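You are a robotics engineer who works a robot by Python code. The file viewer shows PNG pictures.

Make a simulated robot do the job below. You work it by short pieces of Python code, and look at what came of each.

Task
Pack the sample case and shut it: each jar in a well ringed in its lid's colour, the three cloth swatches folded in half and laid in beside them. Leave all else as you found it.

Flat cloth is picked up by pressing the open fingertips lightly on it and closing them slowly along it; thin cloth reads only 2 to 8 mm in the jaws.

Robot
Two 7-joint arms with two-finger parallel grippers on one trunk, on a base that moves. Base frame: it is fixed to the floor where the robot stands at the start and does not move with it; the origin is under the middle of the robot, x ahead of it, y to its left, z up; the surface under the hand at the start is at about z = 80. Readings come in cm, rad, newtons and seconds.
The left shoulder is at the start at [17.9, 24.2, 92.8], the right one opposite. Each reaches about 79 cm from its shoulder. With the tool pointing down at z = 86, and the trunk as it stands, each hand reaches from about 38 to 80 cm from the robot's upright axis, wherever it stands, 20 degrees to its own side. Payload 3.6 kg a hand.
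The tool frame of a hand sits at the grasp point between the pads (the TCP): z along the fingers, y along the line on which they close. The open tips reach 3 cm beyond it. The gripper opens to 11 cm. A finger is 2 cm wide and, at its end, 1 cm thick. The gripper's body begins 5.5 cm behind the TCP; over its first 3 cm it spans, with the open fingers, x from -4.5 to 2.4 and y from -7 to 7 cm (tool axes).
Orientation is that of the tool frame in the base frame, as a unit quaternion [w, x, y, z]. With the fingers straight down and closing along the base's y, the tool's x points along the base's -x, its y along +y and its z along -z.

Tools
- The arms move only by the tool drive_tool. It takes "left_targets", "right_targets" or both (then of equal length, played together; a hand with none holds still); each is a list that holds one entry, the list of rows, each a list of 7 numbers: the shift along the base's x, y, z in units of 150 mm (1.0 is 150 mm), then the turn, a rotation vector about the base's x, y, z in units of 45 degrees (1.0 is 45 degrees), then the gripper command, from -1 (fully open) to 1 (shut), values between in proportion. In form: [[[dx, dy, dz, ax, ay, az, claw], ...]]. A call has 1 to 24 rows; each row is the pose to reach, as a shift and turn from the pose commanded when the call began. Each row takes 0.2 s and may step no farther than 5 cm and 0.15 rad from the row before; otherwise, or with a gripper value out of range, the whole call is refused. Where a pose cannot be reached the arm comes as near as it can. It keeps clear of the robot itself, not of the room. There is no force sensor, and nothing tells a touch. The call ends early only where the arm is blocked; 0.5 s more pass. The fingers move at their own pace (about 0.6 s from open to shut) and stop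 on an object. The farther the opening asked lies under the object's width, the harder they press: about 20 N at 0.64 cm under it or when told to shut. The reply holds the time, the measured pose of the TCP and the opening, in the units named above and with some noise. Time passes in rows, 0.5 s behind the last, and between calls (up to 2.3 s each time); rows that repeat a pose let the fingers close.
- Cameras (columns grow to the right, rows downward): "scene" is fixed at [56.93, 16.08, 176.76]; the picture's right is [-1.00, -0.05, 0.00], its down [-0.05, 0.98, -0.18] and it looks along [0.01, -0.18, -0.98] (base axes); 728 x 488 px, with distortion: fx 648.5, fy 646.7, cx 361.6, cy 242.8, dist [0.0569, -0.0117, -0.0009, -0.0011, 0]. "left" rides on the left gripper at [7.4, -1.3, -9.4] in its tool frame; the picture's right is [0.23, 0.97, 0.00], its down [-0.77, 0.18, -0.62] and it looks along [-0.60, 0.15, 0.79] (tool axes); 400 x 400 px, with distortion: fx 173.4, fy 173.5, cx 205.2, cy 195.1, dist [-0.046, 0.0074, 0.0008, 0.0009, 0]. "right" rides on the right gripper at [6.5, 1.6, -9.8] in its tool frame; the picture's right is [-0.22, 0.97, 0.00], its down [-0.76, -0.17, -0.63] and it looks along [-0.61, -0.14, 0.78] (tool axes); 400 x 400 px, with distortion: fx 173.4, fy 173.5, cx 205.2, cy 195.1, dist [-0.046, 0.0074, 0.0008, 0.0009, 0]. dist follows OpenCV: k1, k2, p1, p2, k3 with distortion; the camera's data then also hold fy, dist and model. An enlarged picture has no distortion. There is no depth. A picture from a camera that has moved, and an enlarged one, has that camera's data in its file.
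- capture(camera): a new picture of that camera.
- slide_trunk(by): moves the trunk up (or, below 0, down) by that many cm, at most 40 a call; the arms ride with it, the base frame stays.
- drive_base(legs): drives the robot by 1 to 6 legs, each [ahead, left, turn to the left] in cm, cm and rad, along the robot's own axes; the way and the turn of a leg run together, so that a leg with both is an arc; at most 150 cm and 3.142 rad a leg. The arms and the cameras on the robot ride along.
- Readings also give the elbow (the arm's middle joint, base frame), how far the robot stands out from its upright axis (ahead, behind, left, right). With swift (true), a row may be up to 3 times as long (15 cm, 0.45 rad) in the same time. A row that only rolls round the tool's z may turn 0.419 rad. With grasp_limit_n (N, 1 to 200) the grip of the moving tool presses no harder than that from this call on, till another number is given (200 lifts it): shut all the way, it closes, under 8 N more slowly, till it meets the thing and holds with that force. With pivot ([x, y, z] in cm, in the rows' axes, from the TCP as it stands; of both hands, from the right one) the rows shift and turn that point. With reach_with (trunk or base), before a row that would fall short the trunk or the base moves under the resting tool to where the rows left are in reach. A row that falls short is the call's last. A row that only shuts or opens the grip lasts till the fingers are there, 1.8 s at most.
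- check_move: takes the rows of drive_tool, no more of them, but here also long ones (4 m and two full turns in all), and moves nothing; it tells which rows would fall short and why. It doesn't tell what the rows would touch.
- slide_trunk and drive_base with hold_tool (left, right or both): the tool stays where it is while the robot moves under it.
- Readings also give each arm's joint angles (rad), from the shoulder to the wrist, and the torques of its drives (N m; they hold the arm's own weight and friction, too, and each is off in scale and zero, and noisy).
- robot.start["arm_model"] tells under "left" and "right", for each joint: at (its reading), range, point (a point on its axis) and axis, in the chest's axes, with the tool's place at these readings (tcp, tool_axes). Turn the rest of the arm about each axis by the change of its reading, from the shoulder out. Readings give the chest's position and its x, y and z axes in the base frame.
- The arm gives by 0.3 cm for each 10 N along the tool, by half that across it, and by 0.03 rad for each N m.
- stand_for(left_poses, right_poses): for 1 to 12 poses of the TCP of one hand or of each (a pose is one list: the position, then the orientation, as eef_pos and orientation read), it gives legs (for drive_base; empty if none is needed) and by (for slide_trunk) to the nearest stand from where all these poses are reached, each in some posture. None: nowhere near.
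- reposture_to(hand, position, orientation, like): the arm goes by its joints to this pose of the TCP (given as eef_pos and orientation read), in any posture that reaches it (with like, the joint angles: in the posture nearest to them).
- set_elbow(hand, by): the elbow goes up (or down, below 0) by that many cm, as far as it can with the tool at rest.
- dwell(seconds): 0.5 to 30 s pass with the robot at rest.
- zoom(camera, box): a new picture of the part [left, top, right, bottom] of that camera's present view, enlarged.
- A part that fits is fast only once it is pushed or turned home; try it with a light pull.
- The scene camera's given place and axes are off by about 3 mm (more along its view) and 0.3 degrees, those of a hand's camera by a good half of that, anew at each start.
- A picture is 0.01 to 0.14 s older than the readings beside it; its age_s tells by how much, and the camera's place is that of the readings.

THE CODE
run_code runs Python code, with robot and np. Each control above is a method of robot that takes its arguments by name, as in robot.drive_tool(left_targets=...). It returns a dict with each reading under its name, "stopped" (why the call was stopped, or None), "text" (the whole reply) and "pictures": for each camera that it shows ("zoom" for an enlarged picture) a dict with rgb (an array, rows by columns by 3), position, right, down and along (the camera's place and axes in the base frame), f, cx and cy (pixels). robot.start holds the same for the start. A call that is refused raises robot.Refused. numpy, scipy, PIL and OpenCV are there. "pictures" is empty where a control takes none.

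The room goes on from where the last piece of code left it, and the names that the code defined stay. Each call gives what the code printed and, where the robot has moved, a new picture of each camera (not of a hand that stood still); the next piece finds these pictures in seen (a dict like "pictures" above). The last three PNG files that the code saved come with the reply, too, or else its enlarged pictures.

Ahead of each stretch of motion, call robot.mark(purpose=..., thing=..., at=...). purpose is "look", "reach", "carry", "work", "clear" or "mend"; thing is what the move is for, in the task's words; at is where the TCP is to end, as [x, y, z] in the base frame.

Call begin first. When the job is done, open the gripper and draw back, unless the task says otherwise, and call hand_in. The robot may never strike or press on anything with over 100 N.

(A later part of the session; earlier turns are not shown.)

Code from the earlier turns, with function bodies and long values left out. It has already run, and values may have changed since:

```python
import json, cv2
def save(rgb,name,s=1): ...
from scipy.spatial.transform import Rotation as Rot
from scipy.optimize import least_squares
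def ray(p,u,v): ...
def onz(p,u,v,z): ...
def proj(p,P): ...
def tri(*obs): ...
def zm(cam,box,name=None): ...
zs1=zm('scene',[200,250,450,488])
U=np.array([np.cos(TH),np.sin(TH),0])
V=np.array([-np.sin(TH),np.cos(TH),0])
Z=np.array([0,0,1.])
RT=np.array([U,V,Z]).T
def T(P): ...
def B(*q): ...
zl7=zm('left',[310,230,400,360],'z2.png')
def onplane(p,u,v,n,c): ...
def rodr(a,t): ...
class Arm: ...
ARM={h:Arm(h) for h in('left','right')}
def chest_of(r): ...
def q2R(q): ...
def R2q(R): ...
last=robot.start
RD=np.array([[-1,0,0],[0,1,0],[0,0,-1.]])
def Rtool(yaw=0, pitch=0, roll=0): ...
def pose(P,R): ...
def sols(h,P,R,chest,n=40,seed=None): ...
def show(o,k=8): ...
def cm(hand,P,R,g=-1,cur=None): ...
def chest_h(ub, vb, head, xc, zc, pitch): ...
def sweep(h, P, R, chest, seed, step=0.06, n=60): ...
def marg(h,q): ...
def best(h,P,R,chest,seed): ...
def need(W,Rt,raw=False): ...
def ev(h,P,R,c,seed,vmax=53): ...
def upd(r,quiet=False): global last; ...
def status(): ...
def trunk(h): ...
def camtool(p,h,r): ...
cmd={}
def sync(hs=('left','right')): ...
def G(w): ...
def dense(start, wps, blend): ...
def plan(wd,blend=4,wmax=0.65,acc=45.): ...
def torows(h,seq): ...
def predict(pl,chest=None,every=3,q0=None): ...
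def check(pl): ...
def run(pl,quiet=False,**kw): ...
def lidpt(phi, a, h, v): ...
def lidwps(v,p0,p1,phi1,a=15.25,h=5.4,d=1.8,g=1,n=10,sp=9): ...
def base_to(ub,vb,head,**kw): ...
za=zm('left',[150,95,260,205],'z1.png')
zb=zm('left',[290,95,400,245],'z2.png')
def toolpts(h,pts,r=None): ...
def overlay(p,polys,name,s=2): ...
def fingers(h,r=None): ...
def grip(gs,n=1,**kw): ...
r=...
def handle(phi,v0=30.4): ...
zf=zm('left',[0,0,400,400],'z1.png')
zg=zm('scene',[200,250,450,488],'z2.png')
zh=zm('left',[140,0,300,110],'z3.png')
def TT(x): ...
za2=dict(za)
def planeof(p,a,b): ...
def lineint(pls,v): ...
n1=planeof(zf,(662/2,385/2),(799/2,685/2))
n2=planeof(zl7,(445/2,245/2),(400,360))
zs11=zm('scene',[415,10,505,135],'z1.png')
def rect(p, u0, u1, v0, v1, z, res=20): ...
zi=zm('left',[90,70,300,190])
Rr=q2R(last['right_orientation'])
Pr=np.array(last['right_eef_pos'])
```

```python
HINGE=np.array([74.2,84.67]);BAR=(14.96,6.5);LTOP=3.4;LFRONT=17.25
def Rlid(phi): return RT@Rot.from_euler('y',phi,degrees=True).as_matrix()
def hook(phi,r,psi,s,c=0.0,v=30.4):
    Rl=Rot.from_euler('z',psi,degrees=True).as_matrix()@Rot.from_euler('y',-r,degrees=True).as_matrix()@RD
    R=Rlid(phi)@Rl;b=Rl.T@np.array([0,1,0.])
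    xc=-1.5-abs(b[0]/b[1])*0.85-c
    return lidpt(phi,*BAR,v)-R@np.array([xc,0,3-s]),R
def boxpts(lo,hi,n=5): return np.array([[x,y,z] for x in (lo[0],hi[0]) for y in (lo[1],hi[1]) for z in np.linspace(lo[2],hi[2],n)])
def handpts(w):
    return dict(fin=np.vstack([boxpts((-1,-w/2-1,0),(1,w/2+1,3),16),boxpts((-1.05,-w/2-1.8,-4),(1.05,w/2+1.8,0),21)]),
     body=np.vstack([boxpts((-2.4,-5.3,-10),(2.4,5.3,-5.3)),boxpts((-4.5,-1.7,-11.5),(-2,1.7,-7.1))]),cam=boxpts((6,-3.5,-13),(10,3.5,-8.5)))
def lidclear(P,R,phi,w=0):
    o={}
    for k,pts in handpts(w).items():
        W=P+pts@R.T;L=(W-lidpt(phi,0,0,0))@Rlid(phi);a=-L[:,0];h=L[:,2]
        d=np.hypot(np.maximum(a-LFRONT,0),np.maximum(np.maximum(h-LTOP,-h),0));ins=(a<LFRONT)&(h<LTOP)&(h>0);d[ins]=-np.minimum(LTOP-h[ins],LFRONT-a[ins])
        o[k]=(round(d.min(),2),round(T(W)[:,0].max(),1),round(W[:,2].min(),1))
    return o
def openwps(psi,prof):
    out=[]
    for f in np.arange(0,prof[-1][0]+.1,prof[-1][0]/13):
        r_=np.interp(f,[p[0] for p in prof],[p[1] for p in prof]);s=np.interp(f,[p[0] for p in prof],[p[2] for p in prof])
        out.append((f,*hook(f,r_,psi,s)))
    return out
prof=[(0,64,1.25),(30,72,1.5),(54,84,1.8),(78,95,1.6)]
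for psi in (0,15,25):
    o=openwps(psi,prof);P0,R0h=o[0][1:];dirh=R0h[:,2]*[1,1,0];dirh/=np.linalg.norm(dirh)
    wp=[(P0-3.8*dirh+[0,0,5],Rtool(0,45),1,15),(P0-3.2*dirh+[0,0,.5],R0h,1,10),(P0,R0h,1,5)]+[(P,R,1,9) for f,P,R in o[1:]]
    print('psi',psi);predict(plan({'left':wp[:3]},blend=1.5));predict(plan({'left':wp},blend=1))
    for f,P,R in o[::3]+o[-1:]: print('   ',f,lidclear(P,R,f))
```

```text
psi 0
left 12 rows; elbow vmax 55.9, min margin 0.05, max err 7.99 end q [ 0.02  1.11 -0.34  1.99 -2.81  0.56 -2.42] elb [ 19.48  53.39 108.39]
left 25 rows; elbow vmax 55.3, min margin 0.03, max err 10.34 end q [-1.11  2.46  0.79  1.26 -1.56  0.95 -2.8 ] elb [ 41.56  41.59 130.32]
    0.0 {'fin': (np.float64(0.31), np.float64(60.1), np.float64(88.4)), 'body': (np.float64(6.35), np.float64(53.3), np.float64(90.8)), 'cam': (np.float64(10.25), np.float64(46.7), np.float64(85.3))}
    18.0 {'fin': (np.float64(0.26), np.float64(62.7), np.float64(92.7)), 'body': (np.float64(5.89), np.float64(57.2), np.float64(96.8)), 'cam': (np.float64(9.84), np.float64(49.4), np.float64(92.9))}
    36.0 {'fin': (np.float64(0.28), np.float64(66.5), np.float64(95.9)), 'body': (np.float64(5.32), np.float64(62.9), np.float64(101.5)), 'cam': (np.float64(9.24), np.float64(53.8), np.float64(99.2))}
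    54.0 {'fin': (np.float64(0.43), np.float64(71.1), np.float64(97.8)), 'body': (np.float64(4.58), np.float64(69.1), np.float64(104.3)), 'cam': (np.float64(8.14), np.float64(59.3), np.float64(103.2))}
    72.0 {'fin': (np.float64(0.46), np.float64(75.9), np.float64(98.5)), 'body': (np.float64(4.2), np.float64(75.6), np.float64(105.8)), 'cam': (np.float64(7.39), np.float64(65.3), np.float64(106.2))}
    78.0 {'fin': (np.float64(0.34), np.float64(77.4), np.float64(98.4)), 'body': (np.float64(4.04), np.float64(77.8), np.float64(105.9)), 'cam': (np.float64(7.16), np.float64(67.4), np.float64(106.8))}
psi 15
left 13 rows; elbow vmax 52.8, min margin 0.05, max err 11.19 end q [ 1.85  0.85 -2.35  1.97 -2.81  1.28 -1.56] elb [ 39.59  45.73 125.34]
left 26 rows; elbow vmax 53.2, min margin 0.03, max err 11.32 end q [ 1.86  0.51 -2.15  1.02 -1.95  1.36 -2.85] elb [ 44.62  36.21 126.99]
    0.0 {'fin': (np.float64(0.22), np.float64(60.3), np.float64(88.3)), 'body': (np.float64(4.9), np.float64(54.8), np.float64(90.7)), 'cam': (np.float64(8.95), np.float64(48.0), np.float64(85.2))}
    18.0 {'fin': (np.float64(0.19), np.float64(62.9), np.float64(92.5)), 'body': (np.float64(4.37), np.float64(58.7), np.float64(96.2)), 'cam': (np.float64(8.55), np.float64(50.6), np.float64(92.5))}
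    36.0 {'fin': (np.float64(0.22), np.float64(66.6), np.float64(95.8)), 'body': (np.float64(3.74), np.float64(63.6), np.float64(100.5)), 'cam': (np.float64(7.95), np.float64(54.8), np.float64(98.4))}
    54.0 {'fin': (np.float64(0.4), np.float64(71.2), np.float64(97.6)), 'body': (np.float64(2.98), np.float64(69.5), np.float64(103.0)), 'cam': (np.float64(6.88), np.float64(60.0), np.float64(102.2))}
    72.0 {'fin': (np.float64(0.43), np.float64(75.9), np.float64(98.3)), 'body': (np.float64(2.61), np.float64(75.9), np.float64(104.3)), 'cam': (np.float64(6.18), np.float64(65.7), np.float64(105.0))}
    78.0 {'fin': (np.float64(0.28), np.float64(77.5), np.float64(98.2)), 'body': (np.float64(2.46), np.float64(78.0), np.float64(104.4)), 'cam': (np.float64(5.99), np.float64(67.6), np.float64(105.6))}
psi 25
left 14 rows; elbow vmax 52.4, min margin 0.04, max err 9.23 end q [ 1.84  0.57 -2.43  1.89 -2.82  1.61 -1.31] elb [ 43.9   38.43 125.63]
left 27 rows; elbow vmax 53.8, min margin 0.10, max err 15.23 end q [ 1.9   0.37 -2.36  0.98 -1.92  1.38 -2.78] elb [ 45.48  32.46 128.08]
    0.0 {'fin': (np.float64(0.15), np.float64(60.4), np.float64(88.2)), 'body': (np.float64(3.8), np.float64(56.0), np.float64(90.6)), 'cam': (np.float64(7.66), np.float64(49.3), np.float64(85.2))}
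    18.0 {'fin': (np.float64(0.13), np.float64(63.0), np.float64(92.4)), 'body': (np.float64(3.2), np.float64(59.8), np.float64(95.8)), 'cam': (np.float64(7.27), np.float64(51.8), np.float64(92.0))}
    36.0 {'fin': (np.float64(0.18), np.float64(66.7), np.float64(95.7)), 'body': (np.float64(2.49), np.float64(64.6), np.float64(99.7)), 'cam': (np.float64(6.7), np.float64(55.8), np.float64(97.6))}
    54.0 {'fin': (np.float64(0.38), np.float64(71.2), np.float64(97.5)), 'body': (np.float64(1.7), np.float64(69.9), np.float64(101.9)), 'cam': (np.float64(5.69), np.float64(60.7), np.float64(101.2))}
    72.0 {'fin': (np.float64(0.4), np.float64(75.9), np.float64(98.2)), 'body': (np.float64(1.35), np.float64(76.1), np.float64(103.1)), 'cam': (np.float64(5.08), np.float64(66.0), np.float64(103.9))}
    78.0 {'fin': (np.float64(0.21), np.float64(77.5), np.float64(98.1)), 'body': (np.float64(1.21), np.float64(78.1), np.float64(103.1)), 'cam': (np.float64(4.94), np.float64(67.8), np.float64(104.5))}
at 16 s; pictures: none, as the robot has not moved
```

```python
def openwps(prof):
    out=[];pr=np.array(prof,float)
    for f in np.arange(0,pr[-1,0]+.1,pr[-1,0]/13):
        r_,s,psi=[np.interp(f,pr[:,0],pr[:,k]) for k in(1,2,3)]
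        out.append((f,*hook(f,r_,psi,s)))
    return out
for r0 in (40,46,52):
  for psi0,psi1 in ((0,0),(-10,0),(0,15),(10,10)):
    prof=[(0,r0,1.45,psi0),(30,r0+17,1.45,(psi0*2+psi1)/3),(54,r0/4+70,1.7,(psi0+2*psi1)/3),(78,96,1.6,psi1)]
    o=openwps(prof);P0,R0h=o[0][1:];dirh=R0h[:,2]*[1,1,0];dirh/=np.linalg.norm(dirh)
    wp=[(P0-2.6*dirh+[0,0,4.5],Rtool(0,r0-12),1,15),(P0-2.6*dirh+[0,0,.7],R0h,1,10),(P0,R0h,1,5)]+[(P,R,1,9) for f,P,R in o[1:]]
    print('r0',r0,'psi',psi0,psi1);predict(plan({'left':wp[:3]},blend=1.5));predict(plan({'left':wp},blend=1))
```

```text
r0 40 psi 0 0
left 10 rows; elbow vmax 53.4, min margin 0.09, max err 3.63 end q [ 1.65  1.19 -2.07  2.04 -2.7   0.99 -2.05] elb [ 32.06  52.55 121.66]
left 23 rows; elbow vmax 53.6, min margin 0.04, max err 3.57 end q [ 1.93  0.59 -2.29  1.05 -1.52  1.08 -2.96] elb [ 43.44  38.69 128.46]
r0 40 psi -10 0
left 11 rows; elbow vmax 54.9, min margin 0.09, max err 1.58 end q [ 0.85  1.26 -1.2   2.05 -2.77  0.97 -2.42] elb [ 27.06  54.04 115.24]
left 23 rows; elbow vmax 54.8, min margin 0.03, max err 1.08 end q [ 1.82  0.65 -2.03  1.05 -1.77  1.22 -2.97] elb [ 43.16  40.   126.  ]
r0 40 psi 0 15
left 10 rows; elbow vmax 53.4, min margin 0.09, max err 3.63 end q [ 1.65  1.19 -2.07  2.04 -2.7   0.99 -2.05] elb [ 32.06  52.55 121.66]
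left 23 rows; elbow vmax 53.6, min margin 0.11, max err 3.57 end q [ 1.92  0.48 -2.29  1.04 -1.84  1.26 -2.8 ] elb [ 44.58  35.73 128.34]
r0 40 psi 10 10
left 11 rows; elbow vmax 53.1, min margin 0.21, max err 5.26 end q [ 1.51  1.15 -1.87  2.   -2.65  1.14 -2.05] elb [ 32.78  51.92 120.12]
left 23 rows; elbow vmax 53.0, min margin 0.09, max err 4.41 end q [ 1.89  0.54 -2.2   1.05 -1.83  1.24 -2.85] elb [ 44.11  37.36 127.67]
r0 46 psi 0 0
left 10 rows; elbow vmax 54.7, min margin 0.03, max err 4.62 end q [ 0.79  1.27 -1.12  2.06 -2.83  1.08 -2.28] elb [ 26.58  54.18 115.05]
left 23 rows; elbow vmax 54.8, min margin 0.04, max err 4.71 end q [ 1.9   0.61 -2.2   1.05 -1.6   1.13 -2.96] elb [ 43.34  39.18 127.68]
r0 46 psi -10 0
left 11 rows; elbow vmax 56.3, min margin 0.07, max err 8.55 end q [ 0.17  1.42 -0.63  2.08 -2.79  0.74 -2.29] elb [ 21.12  56.34 117.08]
left 23 rows; elbow vmax 55.2, min margin 0.03, max err 6.22 end q [ 1.82  0.65 -2.02  1.05 -1.77  1.22 -2.97] elb [ 43.16  40.   125.99]
r0 46 psi 0 15
left 10 rows; elbow vmax 54.7, min margin 0.03, max err 4.62 end q [ 0.79  1.27 -1.12  2.06 -2.83  1.08 -2.28] elb [ 26.58  54.18 115.05]
left 23 rows; elbow vmax 55.0, min margin 0.08, max err 6.58 end q [ 1.93  0.47 -2.33  1.04 -1.79  1.23 -2.79] elb [ 44.61  35.39 128.79]
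r0 46 psi 10 10
left 11 rows; elbow vmax 53.3, min margin 0.05, max err 5.54 end q [ 1.49  1.16 -1.88  2.04 -2.81  1.15 -1.95] elb [ 32.62  51.98 119.73]
left 23 rows; elbow vmax 53.6, min margin 0.06, max err 6.86 end q [ 1.72  0.61 -1.83  1.05 -2.17  1.45 -2.93] elb [ 43.81  38.83 123.99]
r0 52 psi 0 0
left 10 rows; elbow vmax 55.2, min margin 0.08, max err 7.75 end q [-0.85  2.3   0.26  2.1  -2.78  0.71 -1.4 ] elb [ 36.53  46.84 133.41]
left 23 rows; elbow vmax 55.7, min margin 0.04, max err 6.99 end q [-1.04  2.53  0.61  1.26 -1.37  0.84 -2.82] elb [ 41.81  40.09 132.26]
r0 52 psi -10 0
left 11 rows; elbow vmax 55.5, min margin 0.06, max err 4.03 end q [ 0.21  1.19 -0.54  2.01 -2.72  0.72 -2.58] elb [ 22.01  54.06 110.73]
left 24 rows; elbow vmax 55.5, min margin 0.03, max err 5.11 end q [ 1.82  0.64 -2.02  1.05 -1.77  1.22 -2.97] elb [ 43.16  39.99 126.  ]
r0 52 psi 0 15
left 10 rows; elbow vmax 55.2, min margin 0.08, max err 7.75 end q [-0.85  2.3   0.26  2.1  -2.78  0.71 -1.4 ] elb [ 36.53  46.84 133.41]
left 23 rows; elbow vmax 55.7, min margin 0.04, max err 6.74 end q [ 1.94  0.47 -2.34  1.04 -1.78  1.23 -2.79] elb [ 44.62  35.31 128.88]
r0 52 psi 10 10
left 11 rows; elbow vmax 52.7, min margin 0.08, max err 7.65 end q [ 2.02  0.95 -2.49  2.07 -2.74  1.08 -1.63] elb [ 36.78  48.46 127.87]
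left 24 rows; elbow vmax 52.9, min margin 0.04, max err 7.51 end q [ 1.9   0.54 -2.21  1.05 -1.82  1.24 -2.85] elb [ 44.12  37.29 127.79]
at 16 s; pictures: none, as the robot has not moved
```

```python
def allsw(h,P,R,c,seeds):
    out=[]
    for sd in seeds:
        s=sweep(h,P,R,c,np.array(sd),step=.08,n=60)
        if s and not any(np.abs(s[len(s)//2][0]-x[0]).max()<.15 for o in out for x in o): out.append(s)
    return out
seeds=[[1.5,1.1,-1.8,2,-2.4,1.2,-2.3],[.7,1.1,-.9,2,-2.4,1.2,-2.5],[.7,.8,-.5,2,-2.2,1.,-2.7],[1.9,.9,-2.4,2,-2.6,1.,-1.8]]
for ub,vb in [(6.9,2.5),(2,2.5),(6.9,-3)]:
    c=chest_h(ub,vb,-6,*trunk(30))
    for r0,psi in [(35,0),(45,0),(45,15),(55,0),(55,15)]:
        P,R=hook(0,r0,psi,1.45);P=P-2.6*U+[0,0,.7]
        print('base',ub,vb,'r',r0,'psi',psi)
        for s in allsw('left',P,R,c,seeds):
            print('    ',' | '.join(f'v{T(x[1][3])[1]:.0f} z{x[1][3][2]:.0f} q3 {x[0][2]:.1f} q5 {x[0][4]:.2f} q7 {x[0][6]:.2f}' for x in [s[int(i)] for i in np.linspace(0,len(s)-1,4)]))
```

```text
base 6.9 2.5 r 35 psi 0
base 6.9 2.5 r 45 psi 0
base 6.9 2.5 r 45 psi 15
base 6.9 2.5 r 55 psi 0
base 6.9 2.5 r 55 psi 15
base 2 2.5 r 35 psi 0
     v52 z118 q3 -1.7 q5 -2.83 q7 -2.15 | v51 z121 q3 -2.0 q5 -2.81 q7 -2.02 | v50 z124 q3 -2.3 q5 -2.79 q7 -1.86 | v49 z127 q3 -2.5 q5 -2.80 q7 -1.66
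base 2 2.5 r 45 psi 0
base 2 2.5 r 45 psi 15
base 2 2.5 r 55 psi 0
base 2 2.5 r 55 psi 15
base 6.9 -3 r 35 psi 0
     v50 z120 q3 -1.6 q5 -2.83 q7 -2.18 | v50 z120 q3 -1.6 q5 -2.83 q7 -2.18 | v50 z120 q3 -1.7 q5 -2.83 q7 -2.17 | v50 z120 q3 -1.7 q5 -2.83 q7 -2.17
base 6.9 -3 r 45 psi 0
base 6.9 -3 r 45 psi 15
base 6.9 -3 r 55 psi 0
base 6.9 -3 r 55 psi 15
at 16 s; pictures: none, as the robot has not moved
```

```python
def hook(phi,r,rho,s,c=0.0,v=30.4):
    # shut fingers under the bar: r lean from the lid's normal, rho slant in the plane of the fingers' upper face, s depth of the leading corner past the bar
    Rf=Rlid(phi)@Rot.from_euler('y',-r,degrees=True).as_matrix()@RD
    R=Rf@Rot.from_euler('x',-rho,degrees=True).as_matrix()
    tip=lidpt(phi,*BAR,v)+Rf@np.array([1.5+c,0,s-0.8*abs(np.sin(np.radians(rho)))])
    return tip-3*R[:,2],R
print(T(hook(0,45,30,1.5)[1][:,2]))
c=chest_of(last)
for r0,rho in [(35,20),(35,35),(45,25),(45,35),(45,45),(55,35),(55,45)]:
    P,R=hook(0,r0,rho,1.45);P=P-2.2*U+[0,0,.7]
    print('r',r0,'rho',rho)
    for s in allsw('left',P,R,c,seeds):
        print('    ',' | '.join(f'v{T(x[1][3])[1]:.0f} z{x[1][3][2]:.0f} q3 {x[0][2]:.1f} q5 {x[0][4]:.2f} q7 {x[0][6]:.2f}' for x in [s[int(i)] for i in np.linspace(0,len(s)-1,4)]))
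print('branch B')
seedsB=[[1.6,1.1,-1.8,2,.5,-1.,.8],[1.6,1.1,-1.8,2,1.5,-1.,1.2]]
for phi,r0,rho in [(0,45,0),(0,55,0),(0,55,15),(0,62,15),(40,75,10),(78,96,0)]:
    P,R=hook(phi,r0,rho,1.45)
    if phi==0:P=P-2.2*U+[0,0,.7]
    print('phi',phi,'r',r0,'rho',rho)
    for s in allsw('left',P,R,c,seedsB):
        print('    ',' | '.join(f'v{T(x[1][3])[1]:.0f} z{x[1][3][2]:.0f} q3 {x[0][2]:.1f} q5 {x[0][4]:.2f} q6 {x[0][5]:.1f} q7 {x[0][6]:.2f}' for x in [s[int(i)] for i in np.linspace(0,len(s)-1,4)]))
```

```text
[ 0.61  0.5  -0.61]
r 35 rho 20
r 35 rho 35
     v37 z127 q3 -2.5 q5 -2.82 q7 -1.65 | v37 z127 q3 -2.5 q5 -2.82 q7 -1.65 | v37 z127 q3 -2.5 q5 -2.82 q7 -1.65 | v37 z127 q3 -2.5 q5 -2.82 q7 -1.65
r 45 rho 25
r 45 rho 35
r 45 rho 45
r 55 rho 35
r 55 rho 45
branch B
phi 0 r 45 rho 0
     v51 z124 q3 -2.5 q5 0.44 q6 -1.1 q7 2.27 | v54 z115 q3 -1.3 q5 0.56 q6 -1.2 q7 1.79 | v47 z100 q3 -0.2 q5 0.65 q6 -1.4 q7 1.13 | v17 z94 q3 0.5 q5 0.53 q6 -1.7 q7 0.00
phi 0 r 55 rho 0
     v17 z94 q3 0.5 q5 0.56 q6 -1.3 q7 -0.17 | v45 z99 q3 -0.2 q5 0.35 q6 -1.2 q7 1.05 | v54 z113 q3 -1.2 q5 0.22 q6 -1.2 q7 1.93 | v51 z122 q3 -2.5 q5 0.20 q6 -1.3 q7 2.48
phi 0 r 55 rho 15
     v16 z94 q3 0.3 q5 0.01 q6 -1.1 q7 0.10 | v42 z96 q3 -0.3 q5 0.15 q6 -1.6 q7 1.28 | v51 z110 q3 -1.3 q5 0.44 q6 -1.8 q7 2.12 | v46 z122 q3 -2.5 q5 0.65 q6 -1.8 q7 2.75
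phi 0 r 62 rho 15
     v17 z94 q3 0.3 q5 -0.02 q6 -0.9 q7 0.07 | v41 z96 q3 -0.3 q5 -0.08 q6 -1.4 q7 1.28 | v50 z109 q3 -1.3 q5 0.24 q6 -1.8 q7 2.18 | v45 z120 q3 -2.5 q5 0.58 q6 -1.9 q7 2.89
phi 40 r 75 rho 10
     v45 z132 q3 -2.5 q5 1.23 q6 -1.1 q7 1.84 | v49 z117 q3 -1.3 q5 1.22 q6 -1.6 q7 1.60 | v37 z100 q3 -0.2 q5 0.94 q6 -2.2 q7 1.15 | v15 z100 q3 0.5 q5 0.13 q6 -1.9 q7 0.18
phi 78 r 96 rho 0
     v37 z130 q3 -2.5 q5 2.39 q6 -1.0 q7 0.67 | v40 z117 q3 -1.1 q5 1.61 q6 -1.7 q7 0.95 | v26 z109 q3 0.3 q5 0.59 q6 -2.1 q7 0.58 | v16 z119 q3 1.4 q5 -0.69 q6 -1.6 q7 -0.14
at 16 s; pictures: none, as the robot has not moved
```

```python
prof=[(0,55,1.45,10),(12,62,1.55,10),(30,72,1.75,10),(54,84,1.9,8),(79,96,1.6,5)]
o=openwps(prof);P0,R0h=o[0][1:]
Phov=P0-2.8*U+[0,0,4.5]
s=allsw('left',Phov,R0h,c,seedsB)[0]
qe,pts=min(s,key=lambda x:abs(x[0][2]+2.05));print('like',qe,T(pts[3]))
qn=np.array(last['left_joint angles'])
for t in np.linspace(0,1,11):
    P,R,pts,_=ARM['left'].fk(qn+(qe-qn)*t,c);lc=lidclear(P,R,0)
    print(round(t,1),'tcp',T(P),'z',T(R[:,2]),'elb',T(pts[3]),'minz',[float(lc[k][2]) for k in lc],'maxu',max(float(lc[k][1]) for k in lc))
sv=list(cmd['left']);cmd['left']=[Phov,R0h,1]
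wp=[(P0-2.4*U+[0,0,.4],R0h,1,10),(P0,R0h,1,5)]+[(P,R,1,9) for f,P,R in o[1:]]
predict(plan({'left':wp[:2]},blend=1.5),q0={'left':qe});predict(plan({'left':wp},blend=1),q0={'left':qe});cmd['left']=sv
for f,P,R in o: print('   ',round(f),{k:tuple(float(x) for x in v) for k,v in lidclear(P,R,f).items()})
```

```text
like [ 1.47  1.14 -2.06  2.32  0.53 -1.67  2.33] [ 32.74  51.77 118.98]
0.0 tcp [ 65.35  30.42 100.63] z [ 0.3  -0.   -0.95] elb [ 37.42  48.26 123.85] minz [97.5, 105.0, 105.7] maxu 67.5
0.1 tcp [63.55 24.4  99.41] z [ 0.29 -0.29 -0.91] elb [ 37.05  48.63 123.25] minz [96.1, 101.9, 104.3] maxu 66.1
0.2 tcp [61.69 19.05 99.81] z [ 0.28 -0.54 -0.8 ] elb [ 36.66  48.99 122.67] minz [96.6, 100.5, 106.0] maxu 65.4
0.3 tcp [ 60.4   15.07 101.4 ] z [ 0.31 -0.72 -0.62] elb [ 36.24  49.36 122.12] minz [98.5, 100.9, 109.3] maxu 64.2
0.4 tcp [ 60.06  12.93 103.35] z [ 0.4  -0.81 -0.43] elb [ 35.8   49.72 121.59] minz [101.1, 102.3, 112.2] maxu 63.2
0.5 tcp [ 60.56  12.78 104.73] z [ 0.53 -0.8  -0.29] elb [ 35.34  50.07 121.09] minz [102.5, 101.3, 109.6] maxu 64.4
0.6 tcp [ 61.36  14.44 104.83] z [ 0.69 -0.69 -0.22] elb [ 34.86  50.42 120.61] minz [102.9, 100.4, 105.1] maxu 64.2
0.7 tcp [ 61.65  17.51 103.42] z [ 0.83 -0.51 -0.24] elb [ 34.36  50.77 120.16] minz [101.5, 99.1, 99.5] maxu 64.9
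0.8 tcp [ 60.7   21.46 100.84] z [ 0.9  -0.29 -0.33] elb [ 33.84  51.11 119.74] minz [98.5, 97.4, 94.7] maxu 63.8
0.9 tcp [58.17 25.75 97.88] z [ 0.89 -0.05 -0.45] elb [ 33.3   51.44 119.34] minz [95.3, 96.5, 92.3] maxu 61.5
1.0 tcp [54.23 29.88 95.38] z [ 0.81  0.17 -0.56] elb [ 32.74  51.77 118.98] minz [92.8, 95.9, 91.6] maxu 57.4
left 6 rows; elbow vmax 51.6, min margin 0.21, max err 0.02 end q [ 1.41  1.04 -2.08  2.12  0.44 -1.55  2.36] elb [ 34.8   49.87 117.37]
left 19 rows; elbow vmax 51.6, min margin 0.22, max err 0.02 end q [ 1.74  0.61 -1.87  1.01  1.92 -1.38  0.95] elb [ 43.76  38.93 124.43]
    0 {'fin': (0.2, 60.2, 88.3), 'body': (5.84, 54.9, 91.4), 'cam': (10.0, 47.2, 87.1)}
    6 {'fin': (0.17, 60.9, 89.8), 'body': (5.56, 55.9, 93.2), 'cam': (9.73, 48.0, 89.3)}
    12 {'fin': (0.15, 61.8, 91.2), 'body': (5.27, 57.1, 94.9), 'cam': (9.48, 49.0, 91.4)}
    18 {'fin': (0.14, 62.9, 92.6), 'body': (4.98, 58.4, 96.6), 'cam': (9.23, 50.2, 93.4)}
    24 {'fin': (0.15, 64.1, 93.8), 'body': (4.69, 59.9, 98.1), 'cam': (8.97, 51.5, 95.2)}
    30 {'fin': (0.17, 65.4, 94.8), 'body': (4.42, 61.5, 99.5), 'cam': (8.67, 52.9, 97.0)}
    36 {'fin': (0.22, 66.8, 95.8), 'body': (4.24, 63.3, 100.8), 'cam': (8.43, 54.5, 98.7)}
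    43 {'fin': (0.27, 68.3, 96.6), 'body': (4.08, 65.3, 101.9), 'cam': (8.16, 56.2, 100.3)}
    49 {'fin': (0.34, 69.8, 97.2), 'body': (3.92, 67.4, 102.9), 'cam': (7.85, 58.0, 101.6)}
    55 {'fin': (0.42, 71.4, 97.7), 'body': (3.78, 69.5, 103.7), 'cam': (7.53, 59.8, 102.9)}
    61 {'fin': (0.51, 72.9, 98.1), 'body': (3.74, 71.6, 104.4), 'cam': (7.33, 61.7, 104.1)}
    67 {'fin': (0.54, 74.5, 98.4), 'body': (3.69, 73.8, 104.9), 'cam': (7.14, 63.7, 105.0)}
    73 {'fin': (0.42, 76.1, 98.4), 'body': (3.63, 76.0, 105.3), 'cam': (6.96, 65.7, 105.8)}
    79 {'fin': (0.29, 77.7, 98.3), 'body': (3.54, 78.1, 105.5), 'cam': (6.78, 67.7, 106.4)}
at 16 s; pictures: none, as the robot has not moved
```

```python
robot.mark(purpose='mend',thing='handle of the sample case lid, which slipped out of the grip',at=P0.tolist())
r=upd(robot.reposture_to(hand='left',position=Phov.tolist(),orientation=R2q(R0h),like=[float(x) for x in qe]));cmd['left']=[Phov,R0h,1.0]
print('off',T(np.array(last['left_eef_pos'])-Phov),Rot.from_matrix(q2R(last['left_orientation'])@R0h.T).as_rotvec())
def handle(phi,v0=30.4):
    return [(np.array([lidpt(phi,BAR[0],h,v0+v) for h,v in [(3.4,-4.5),(5.3,-4.5),(6.15,-4.15),(6.5,-3.3),(6.5,3.3),(6.15,4.15),(5.3,4.5),(3.4,4.5)]]),(0,0,255))]
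def lidlines(phi):
    return [(np.array([lidpt(phi,a,h,v) for v in np.linspace(1.5,59,30)]),(0,255,255)) for a,h in [(LFRONT,LTOP),(LFRONT,0),(0.25,LTOP)]]
zj=zm('left',[80,40,320,250]);overlay(zj,fingers('left')+handle(0)+lidlines(0),'z1.png',3)
```

```text
left tcp [54.22 29.91 95.37] z [ 0.8   0.17 -0.57] x [-0.58 -0.   -0.82] w 0.0 elb [ 31.96  52.06 118.  ] q [ 1.38  1.16 -1.94  2.32  0.53 -1.68  2.29]
right tcp [ 43.84 -27.14  96.25] z [-0.01  0.   -1.  ] x [-0.99  0.11  0.01] w 10.99 elb [ 25.62 -48.83 120.8 ] q [ 1.56  1.03 -1.71  2.08 -2.24  1.67 -2.57]
t 20.7 base [6.88 2.54] head -6.0 chest [ 10.61   2.45 123.56] pitch 6.2 trunk [-35.0, 41.3] out [47.0, 30.0, 58.0, 56.0]
off [-0.02  0.03 -0.01] [-0.  0.  0.]
at 21 s; pictures: scene, left, z1.png
```

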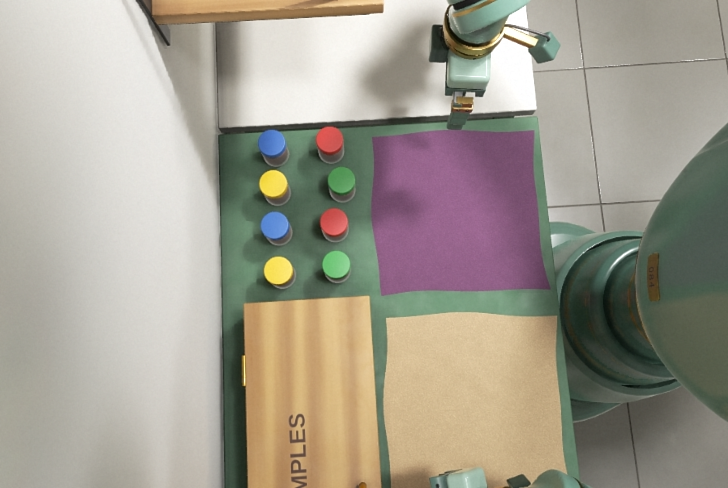

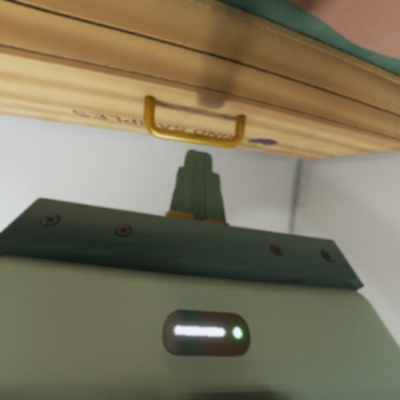

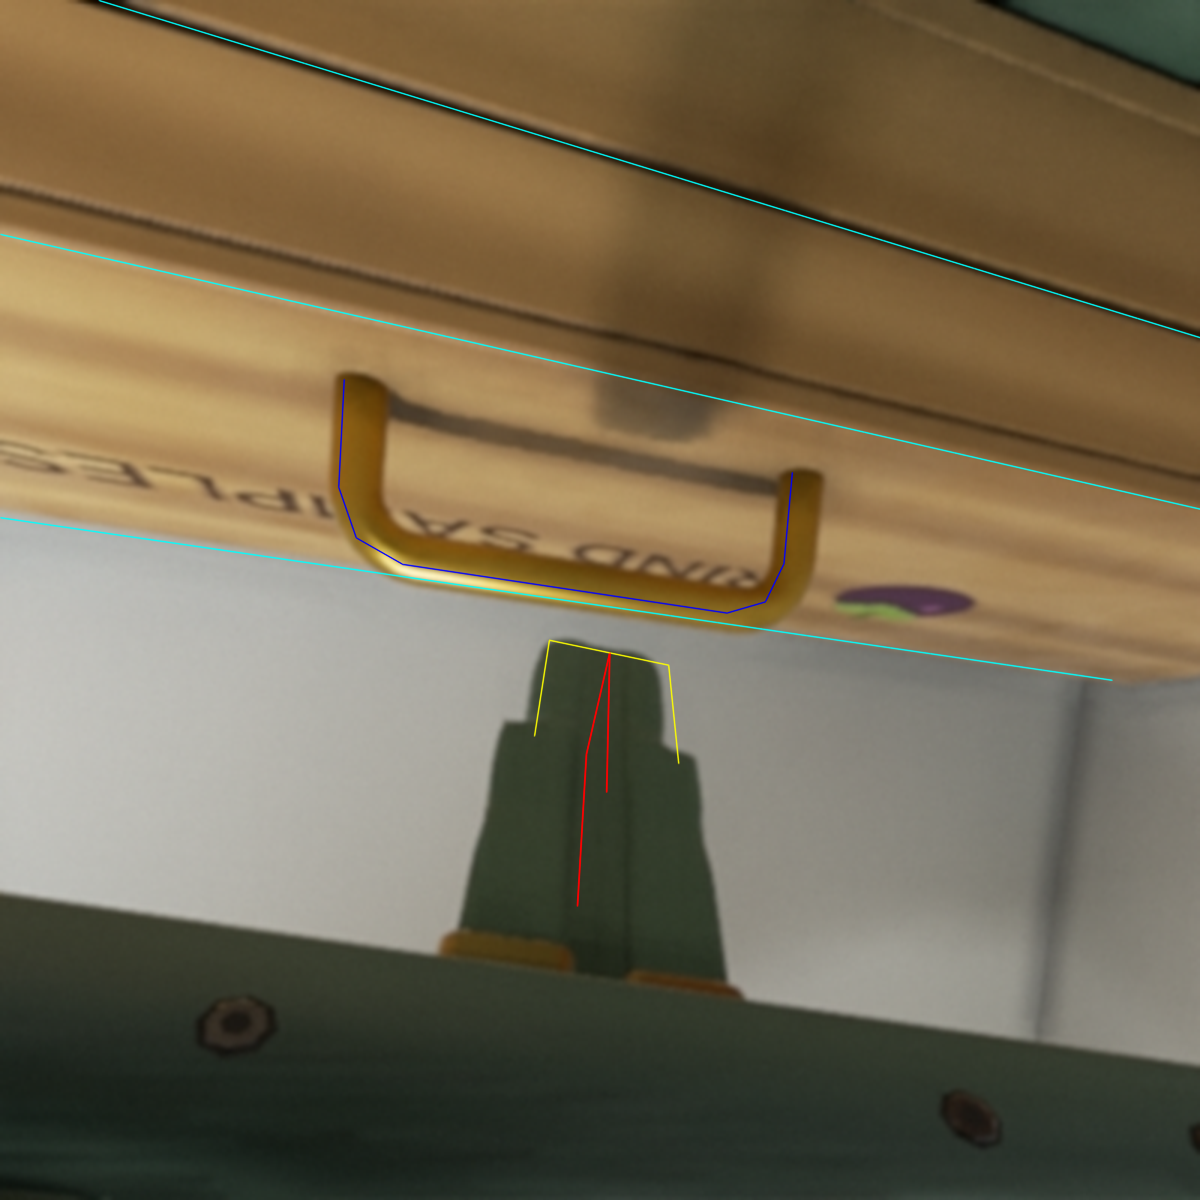

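```python
VH=30.7
def openwps(prof,fs,v):
    out=[];pr=np.array(prof,float)
    for f in fs:
        r_,s,rho=[np.interp(f,pr[:,0],pr[:,k]) for k in(1,2,3)]
        out.append((f,*hook(f,r_,rho,s,v=v)))
    return out
o=openwps(prof,[0,5,10,15],VH);P0,R0h=o[0][1:]
robot.mark(purpose='reach',thing='handle of the sample case lid',at=P0.tolist())
pl=plan({'left':[(P0-2.3*U+[0,0,.25],R0h,1,10),(P0-0.1*U+[0,0,.03],R0h,1,4)]},blend=1.2);predict(pl)
if check(pl): r=run(pl)
tq0=np.array(last['left_joint torques']);print(tq0)
zj=zm('left',[80,40,320,250]);overlay(zj,fingers('left')+handle(0,VH)+lidlines(0),'z1.png',3)
```

```text
left 6 rows; elbow vmax 51.9, min margin 0.21, max err 0.01 end q [ 1.33  1.07 -1.98  2.13  0.42 -1.54  2.3 ] elb [ 33.69  50.53 116.36]
check: every row is in reach
left tcp [56.97 30.16 90.91] z [ 0.8   0.17 -0.57] x [-0.58 -0.   -0.82] w 0.0 elb [ 33.71  50.47 116.4 ] q [ 1.33  1.07 -1.98  2.13  0.42 -1.54  2.3 ]
right tcp [ 43.85 -27.15  96.22] z [-0.01  0.   -1.  ] x [-0.99  0.11  0.01] w 10.99 elb [ 25.62 -48.83 120.8 ] q [ 1.56  1.03 -1.71  2.08 -2.24  1.67 -2.57]
t 22.4 base [6.88 2.54] head -6.0 chest [ 10.61   2.45 123.6 ] pitch 6.1 trunk [-35.0, 41.3] out [50.0, 30.0, 57.0, 56.0]
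left off cmd [ 0.04 -0.02 -0.  ] [-0.001, 0.003, 0.001]
[ 9.63  3.78  5.83  2.64 -0.74 -0.58  0.02]
at 22 s; pictures: scene, left, z1.png
```

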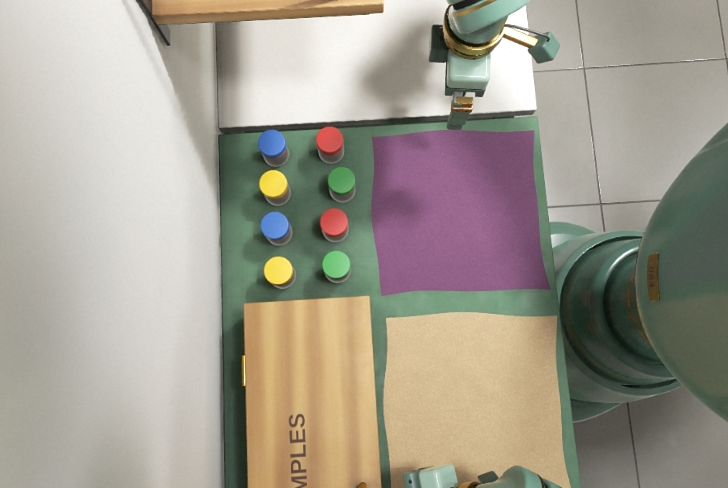

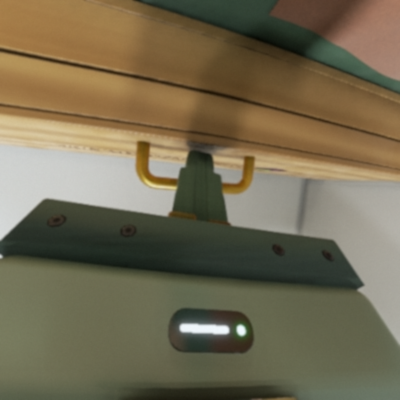

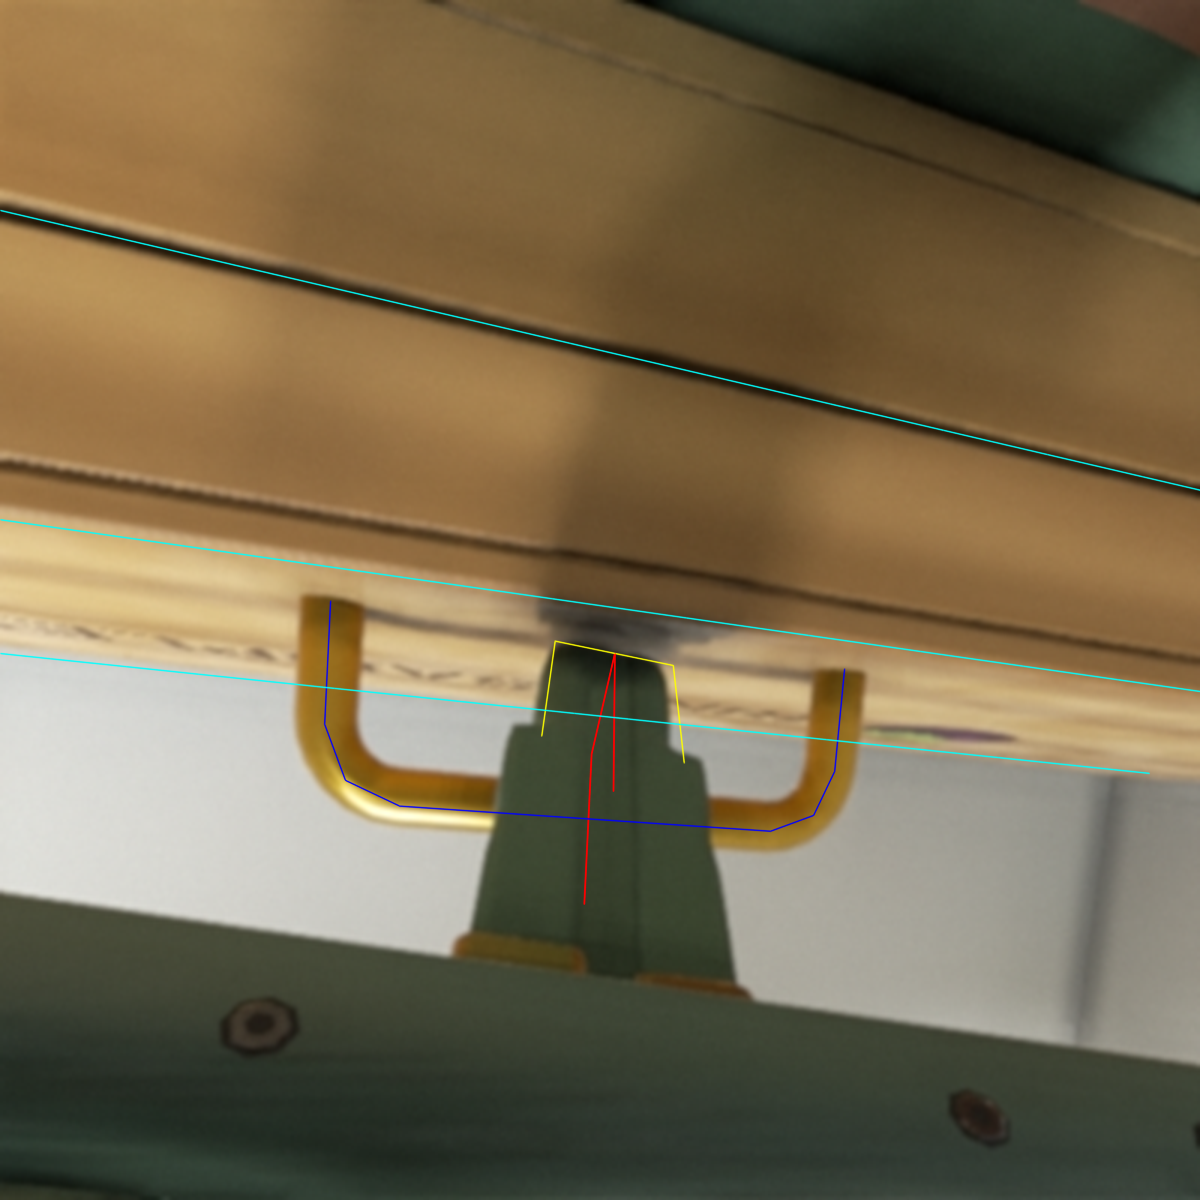

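```python
robot.mark(purpose='work',thing='open the lid of the sample case',at=openwps(prof,[79],VH)[0][1].tolist())
o=openwps(prof,[5,10,15,20],VH)
pl=plan({'left':[(P,R,1,6) for f,P,R in o]},blend=.6);predict(pl)
if check(pl): r=run(pl)
print(np.array(last['left_joint torques']))
zj=zm('left',[40,0,360,260]);overlay(zj,fingers('left')+handle(20,VH)+lidlines(20),'z1.png',3)
```

```text
left 6 rows; elbow vmax 50.8, min margin 0.38, max err 0.00 end q [ 1.53  1.08 -1.91  2.1   0.79 -1.46  2.02] elb [ 34.51  50.64 119.87]
check: every row is in reach
left tcp [59.94 30.17 95.85] z [ 0.71  0.18 -0.68] x [-0.69 -0.   -0.72] w 0.0 elb [ 34.33  50.72 119.59] q [ 1.51  1.09 -1.89  2.12  0.79 -1.48  2.02]
right tcp [ 43.77 -27.12  96.27] z [-0.01  0.   -1.  ] x [-0.99  0.11  0.01] w 10.99 elb [ 25.62 -48.83 120.8 ] q [ 1.56  1.03 -1.71  2.08 -2.24  1.67 -2.57]
t 23.9 base [6.88 2.54] head -6.0 chest [ 10.49   2.45 123.64] pitch 6.1 trunk [-35.0, 41.3] out [53.0, 30.0, 57.0, 56.0]
left off cmd [-0.34 -0.01  0.04] [0.002, 0.001, 0.005]
[12.18  0.74  8.48 -0.06 -1.49 -0.27  0.02]
at 24 s; pictures: scene, left, z1.png
```

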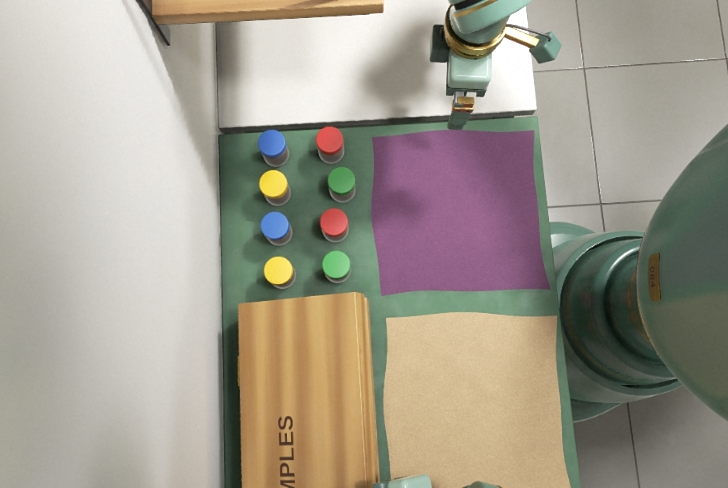

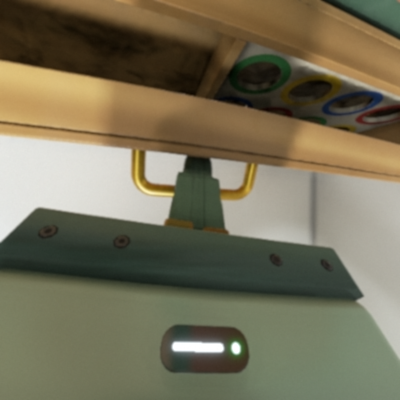

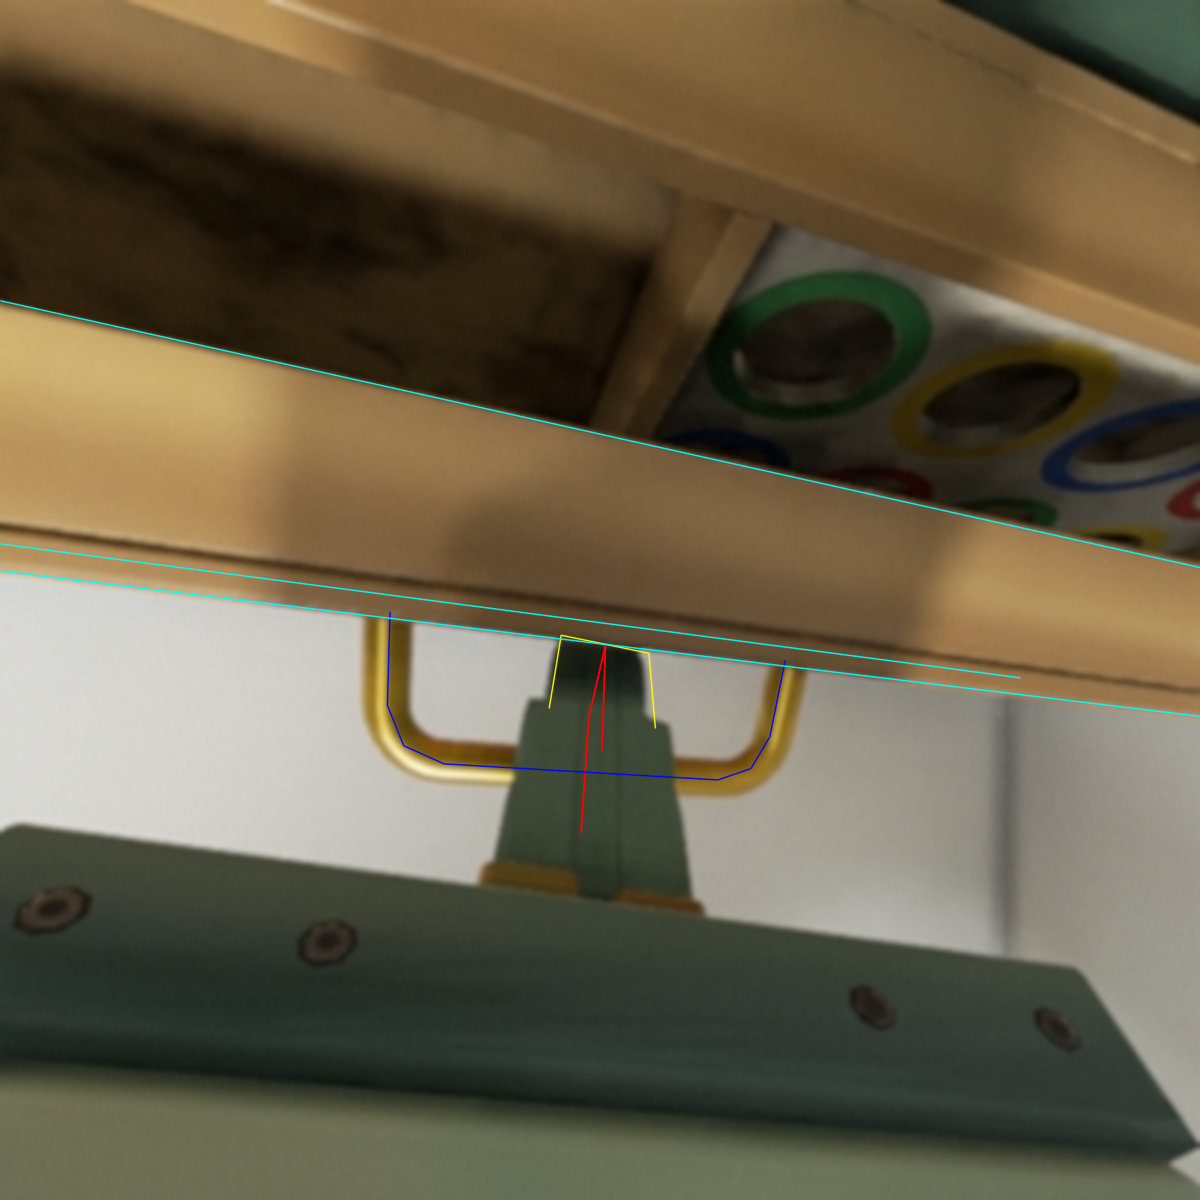

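```python
zk=zm('scene',[200,250,450,488],'z1.png')
for ph,p in (('before',zg),('now',zk)):
    g=p['rgb'].astype(float);k=g[:,:,0]-g[:,:,1]
    print(ph,[ (int(np.argmax(np.diff(k[row,170:230])))+170, int(np.argmin(np.diff(k[row,440:482])))+440) for row in (130,200,250,330,400)])
print('hinge R proj',proj(zk,[lidpt(20,0.25,3.4,1.45),lidpt(20,17.25,3.4,1.35),lidpt(20,17.25,0,1.35),lidpt(0,17.25,0,1.35)]))
```

```text
before [(196, 456), (198, 460), (199, 463), (202, 468), (204, 473)]
now [(185, 453), (187, 458), (185, 461), (190, 466), (192, 470)]
hinge R proj [[180.31 111.6 ]
 [417.71  88.49]
 [436.32  92.55]
 [451.41 100.16]]
at 24 s; pictures: z1.png
```

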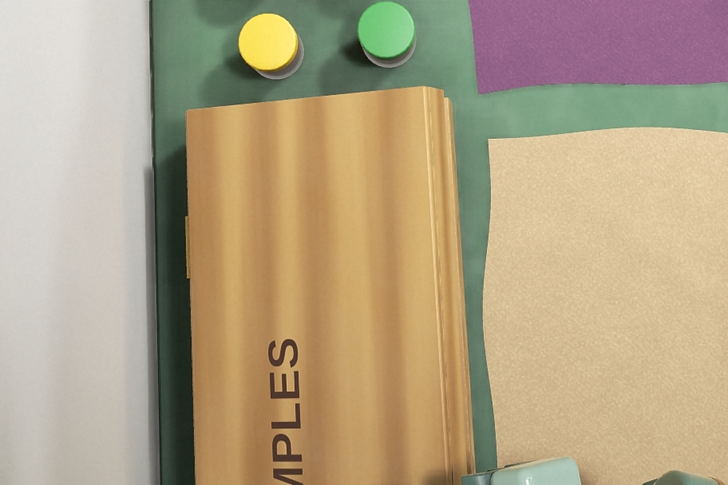

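```python
zl=zm('scene',[225,335,285,405],'z1.png')
zm1=zm('scene',[335,280,385,313],'z2.png')
zm2=zm('scene',[225,288,275,321],'z3.png')
```

```text
at 24 s; pictures: z1.png, z2.png, z3.png
```

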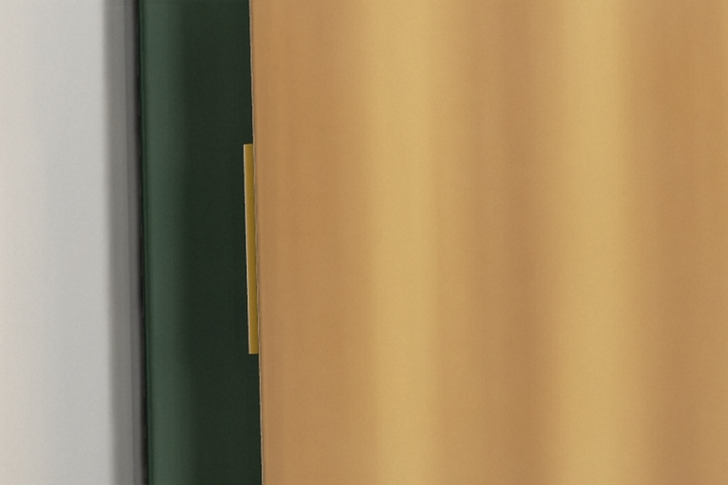

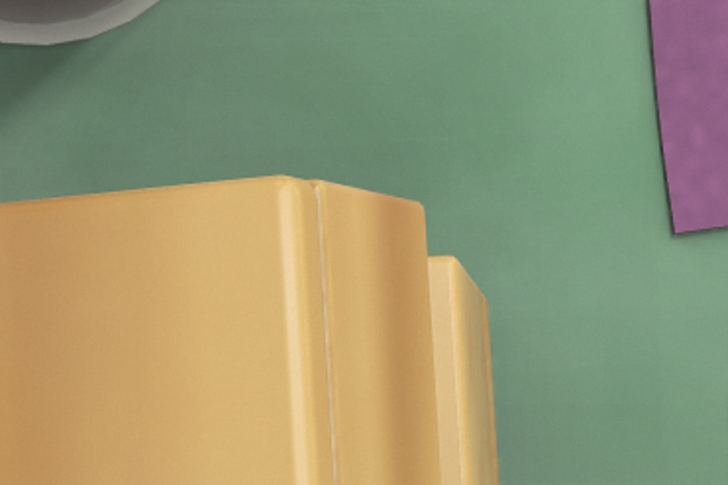

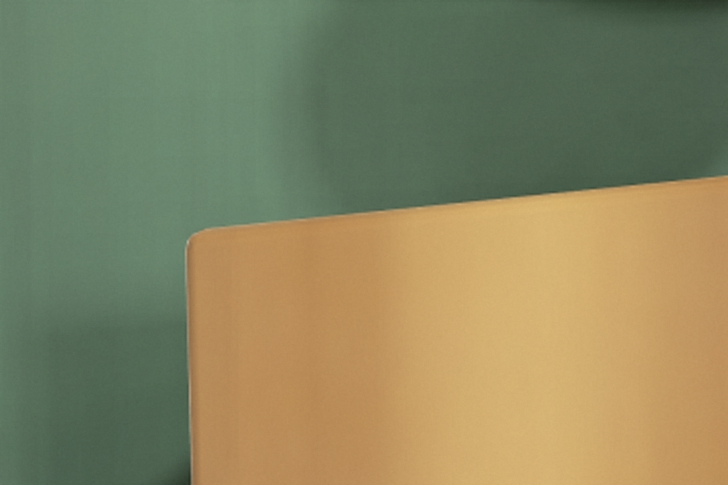

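```python
print('box top corner',T(onz(zm1,455,256,84.7)),'bottom',T(onz(zm1,487,300,80.1)))
print('closed lid',T(onz(zg,454,94,88.1)),T(onz(zg,198,109.5,88.1)))
cl=np.array([T(onz(zg,454,94,88.1)),T(onz(zg,198,109.5,88.1))]);cl=np.vstack([cl,cl[0]-[0,0,3.4]])
obs=[(zm1,287,174),(zm2,186,229),(zm1,423,202)]
def rot(p,ax,phi):
    c,s=np.cos(np.radians(phi)),np.sin(np.radians(phi));du,dz=p[0]-ax[0],p[2]-ax[1];return np.array([ax[0]+du*c+dz*s,p[1],ax[1]-du*s+dz*c])
for ua in (73.9,74.2,74.6):
    f=least_squares(lambda x:np.concatenate([proj(o_[0],B(rot(p+[0,x[2],0],(ua,x[0]),x[1])))[0]-o_[1:] for p,o_ in zip(cl,obs)]),[85,20,0])
    print(ua,f.x,f.fun)
zn=zm('left',[200,20,400,140],'z1.png')
zo=zm('left',[0,0,400,400],'z2.png')
```

```text
box top corner [57.19  1.14 84.7 ] bottom [56.83  1.18 80.1 ]
closed lid [56.8   1.27 88.1 ] [73.92  1.39 88.1 ]
73.9 [85.65 20.42 -0.05] [ 0.57 -0.09  1.49 -1.17 -1.99  1.29]
74.2 [85.76 20.58 -0.04] [ 0.28 -0.29  0.86 -0.75 -1.09  1.07]
74.6 [85.92 20.79 -0.02] [-0.12 -0.56  0.   -0.19  0.12  0.76]
at 24 s; pictures: z1.png, z2.png
```

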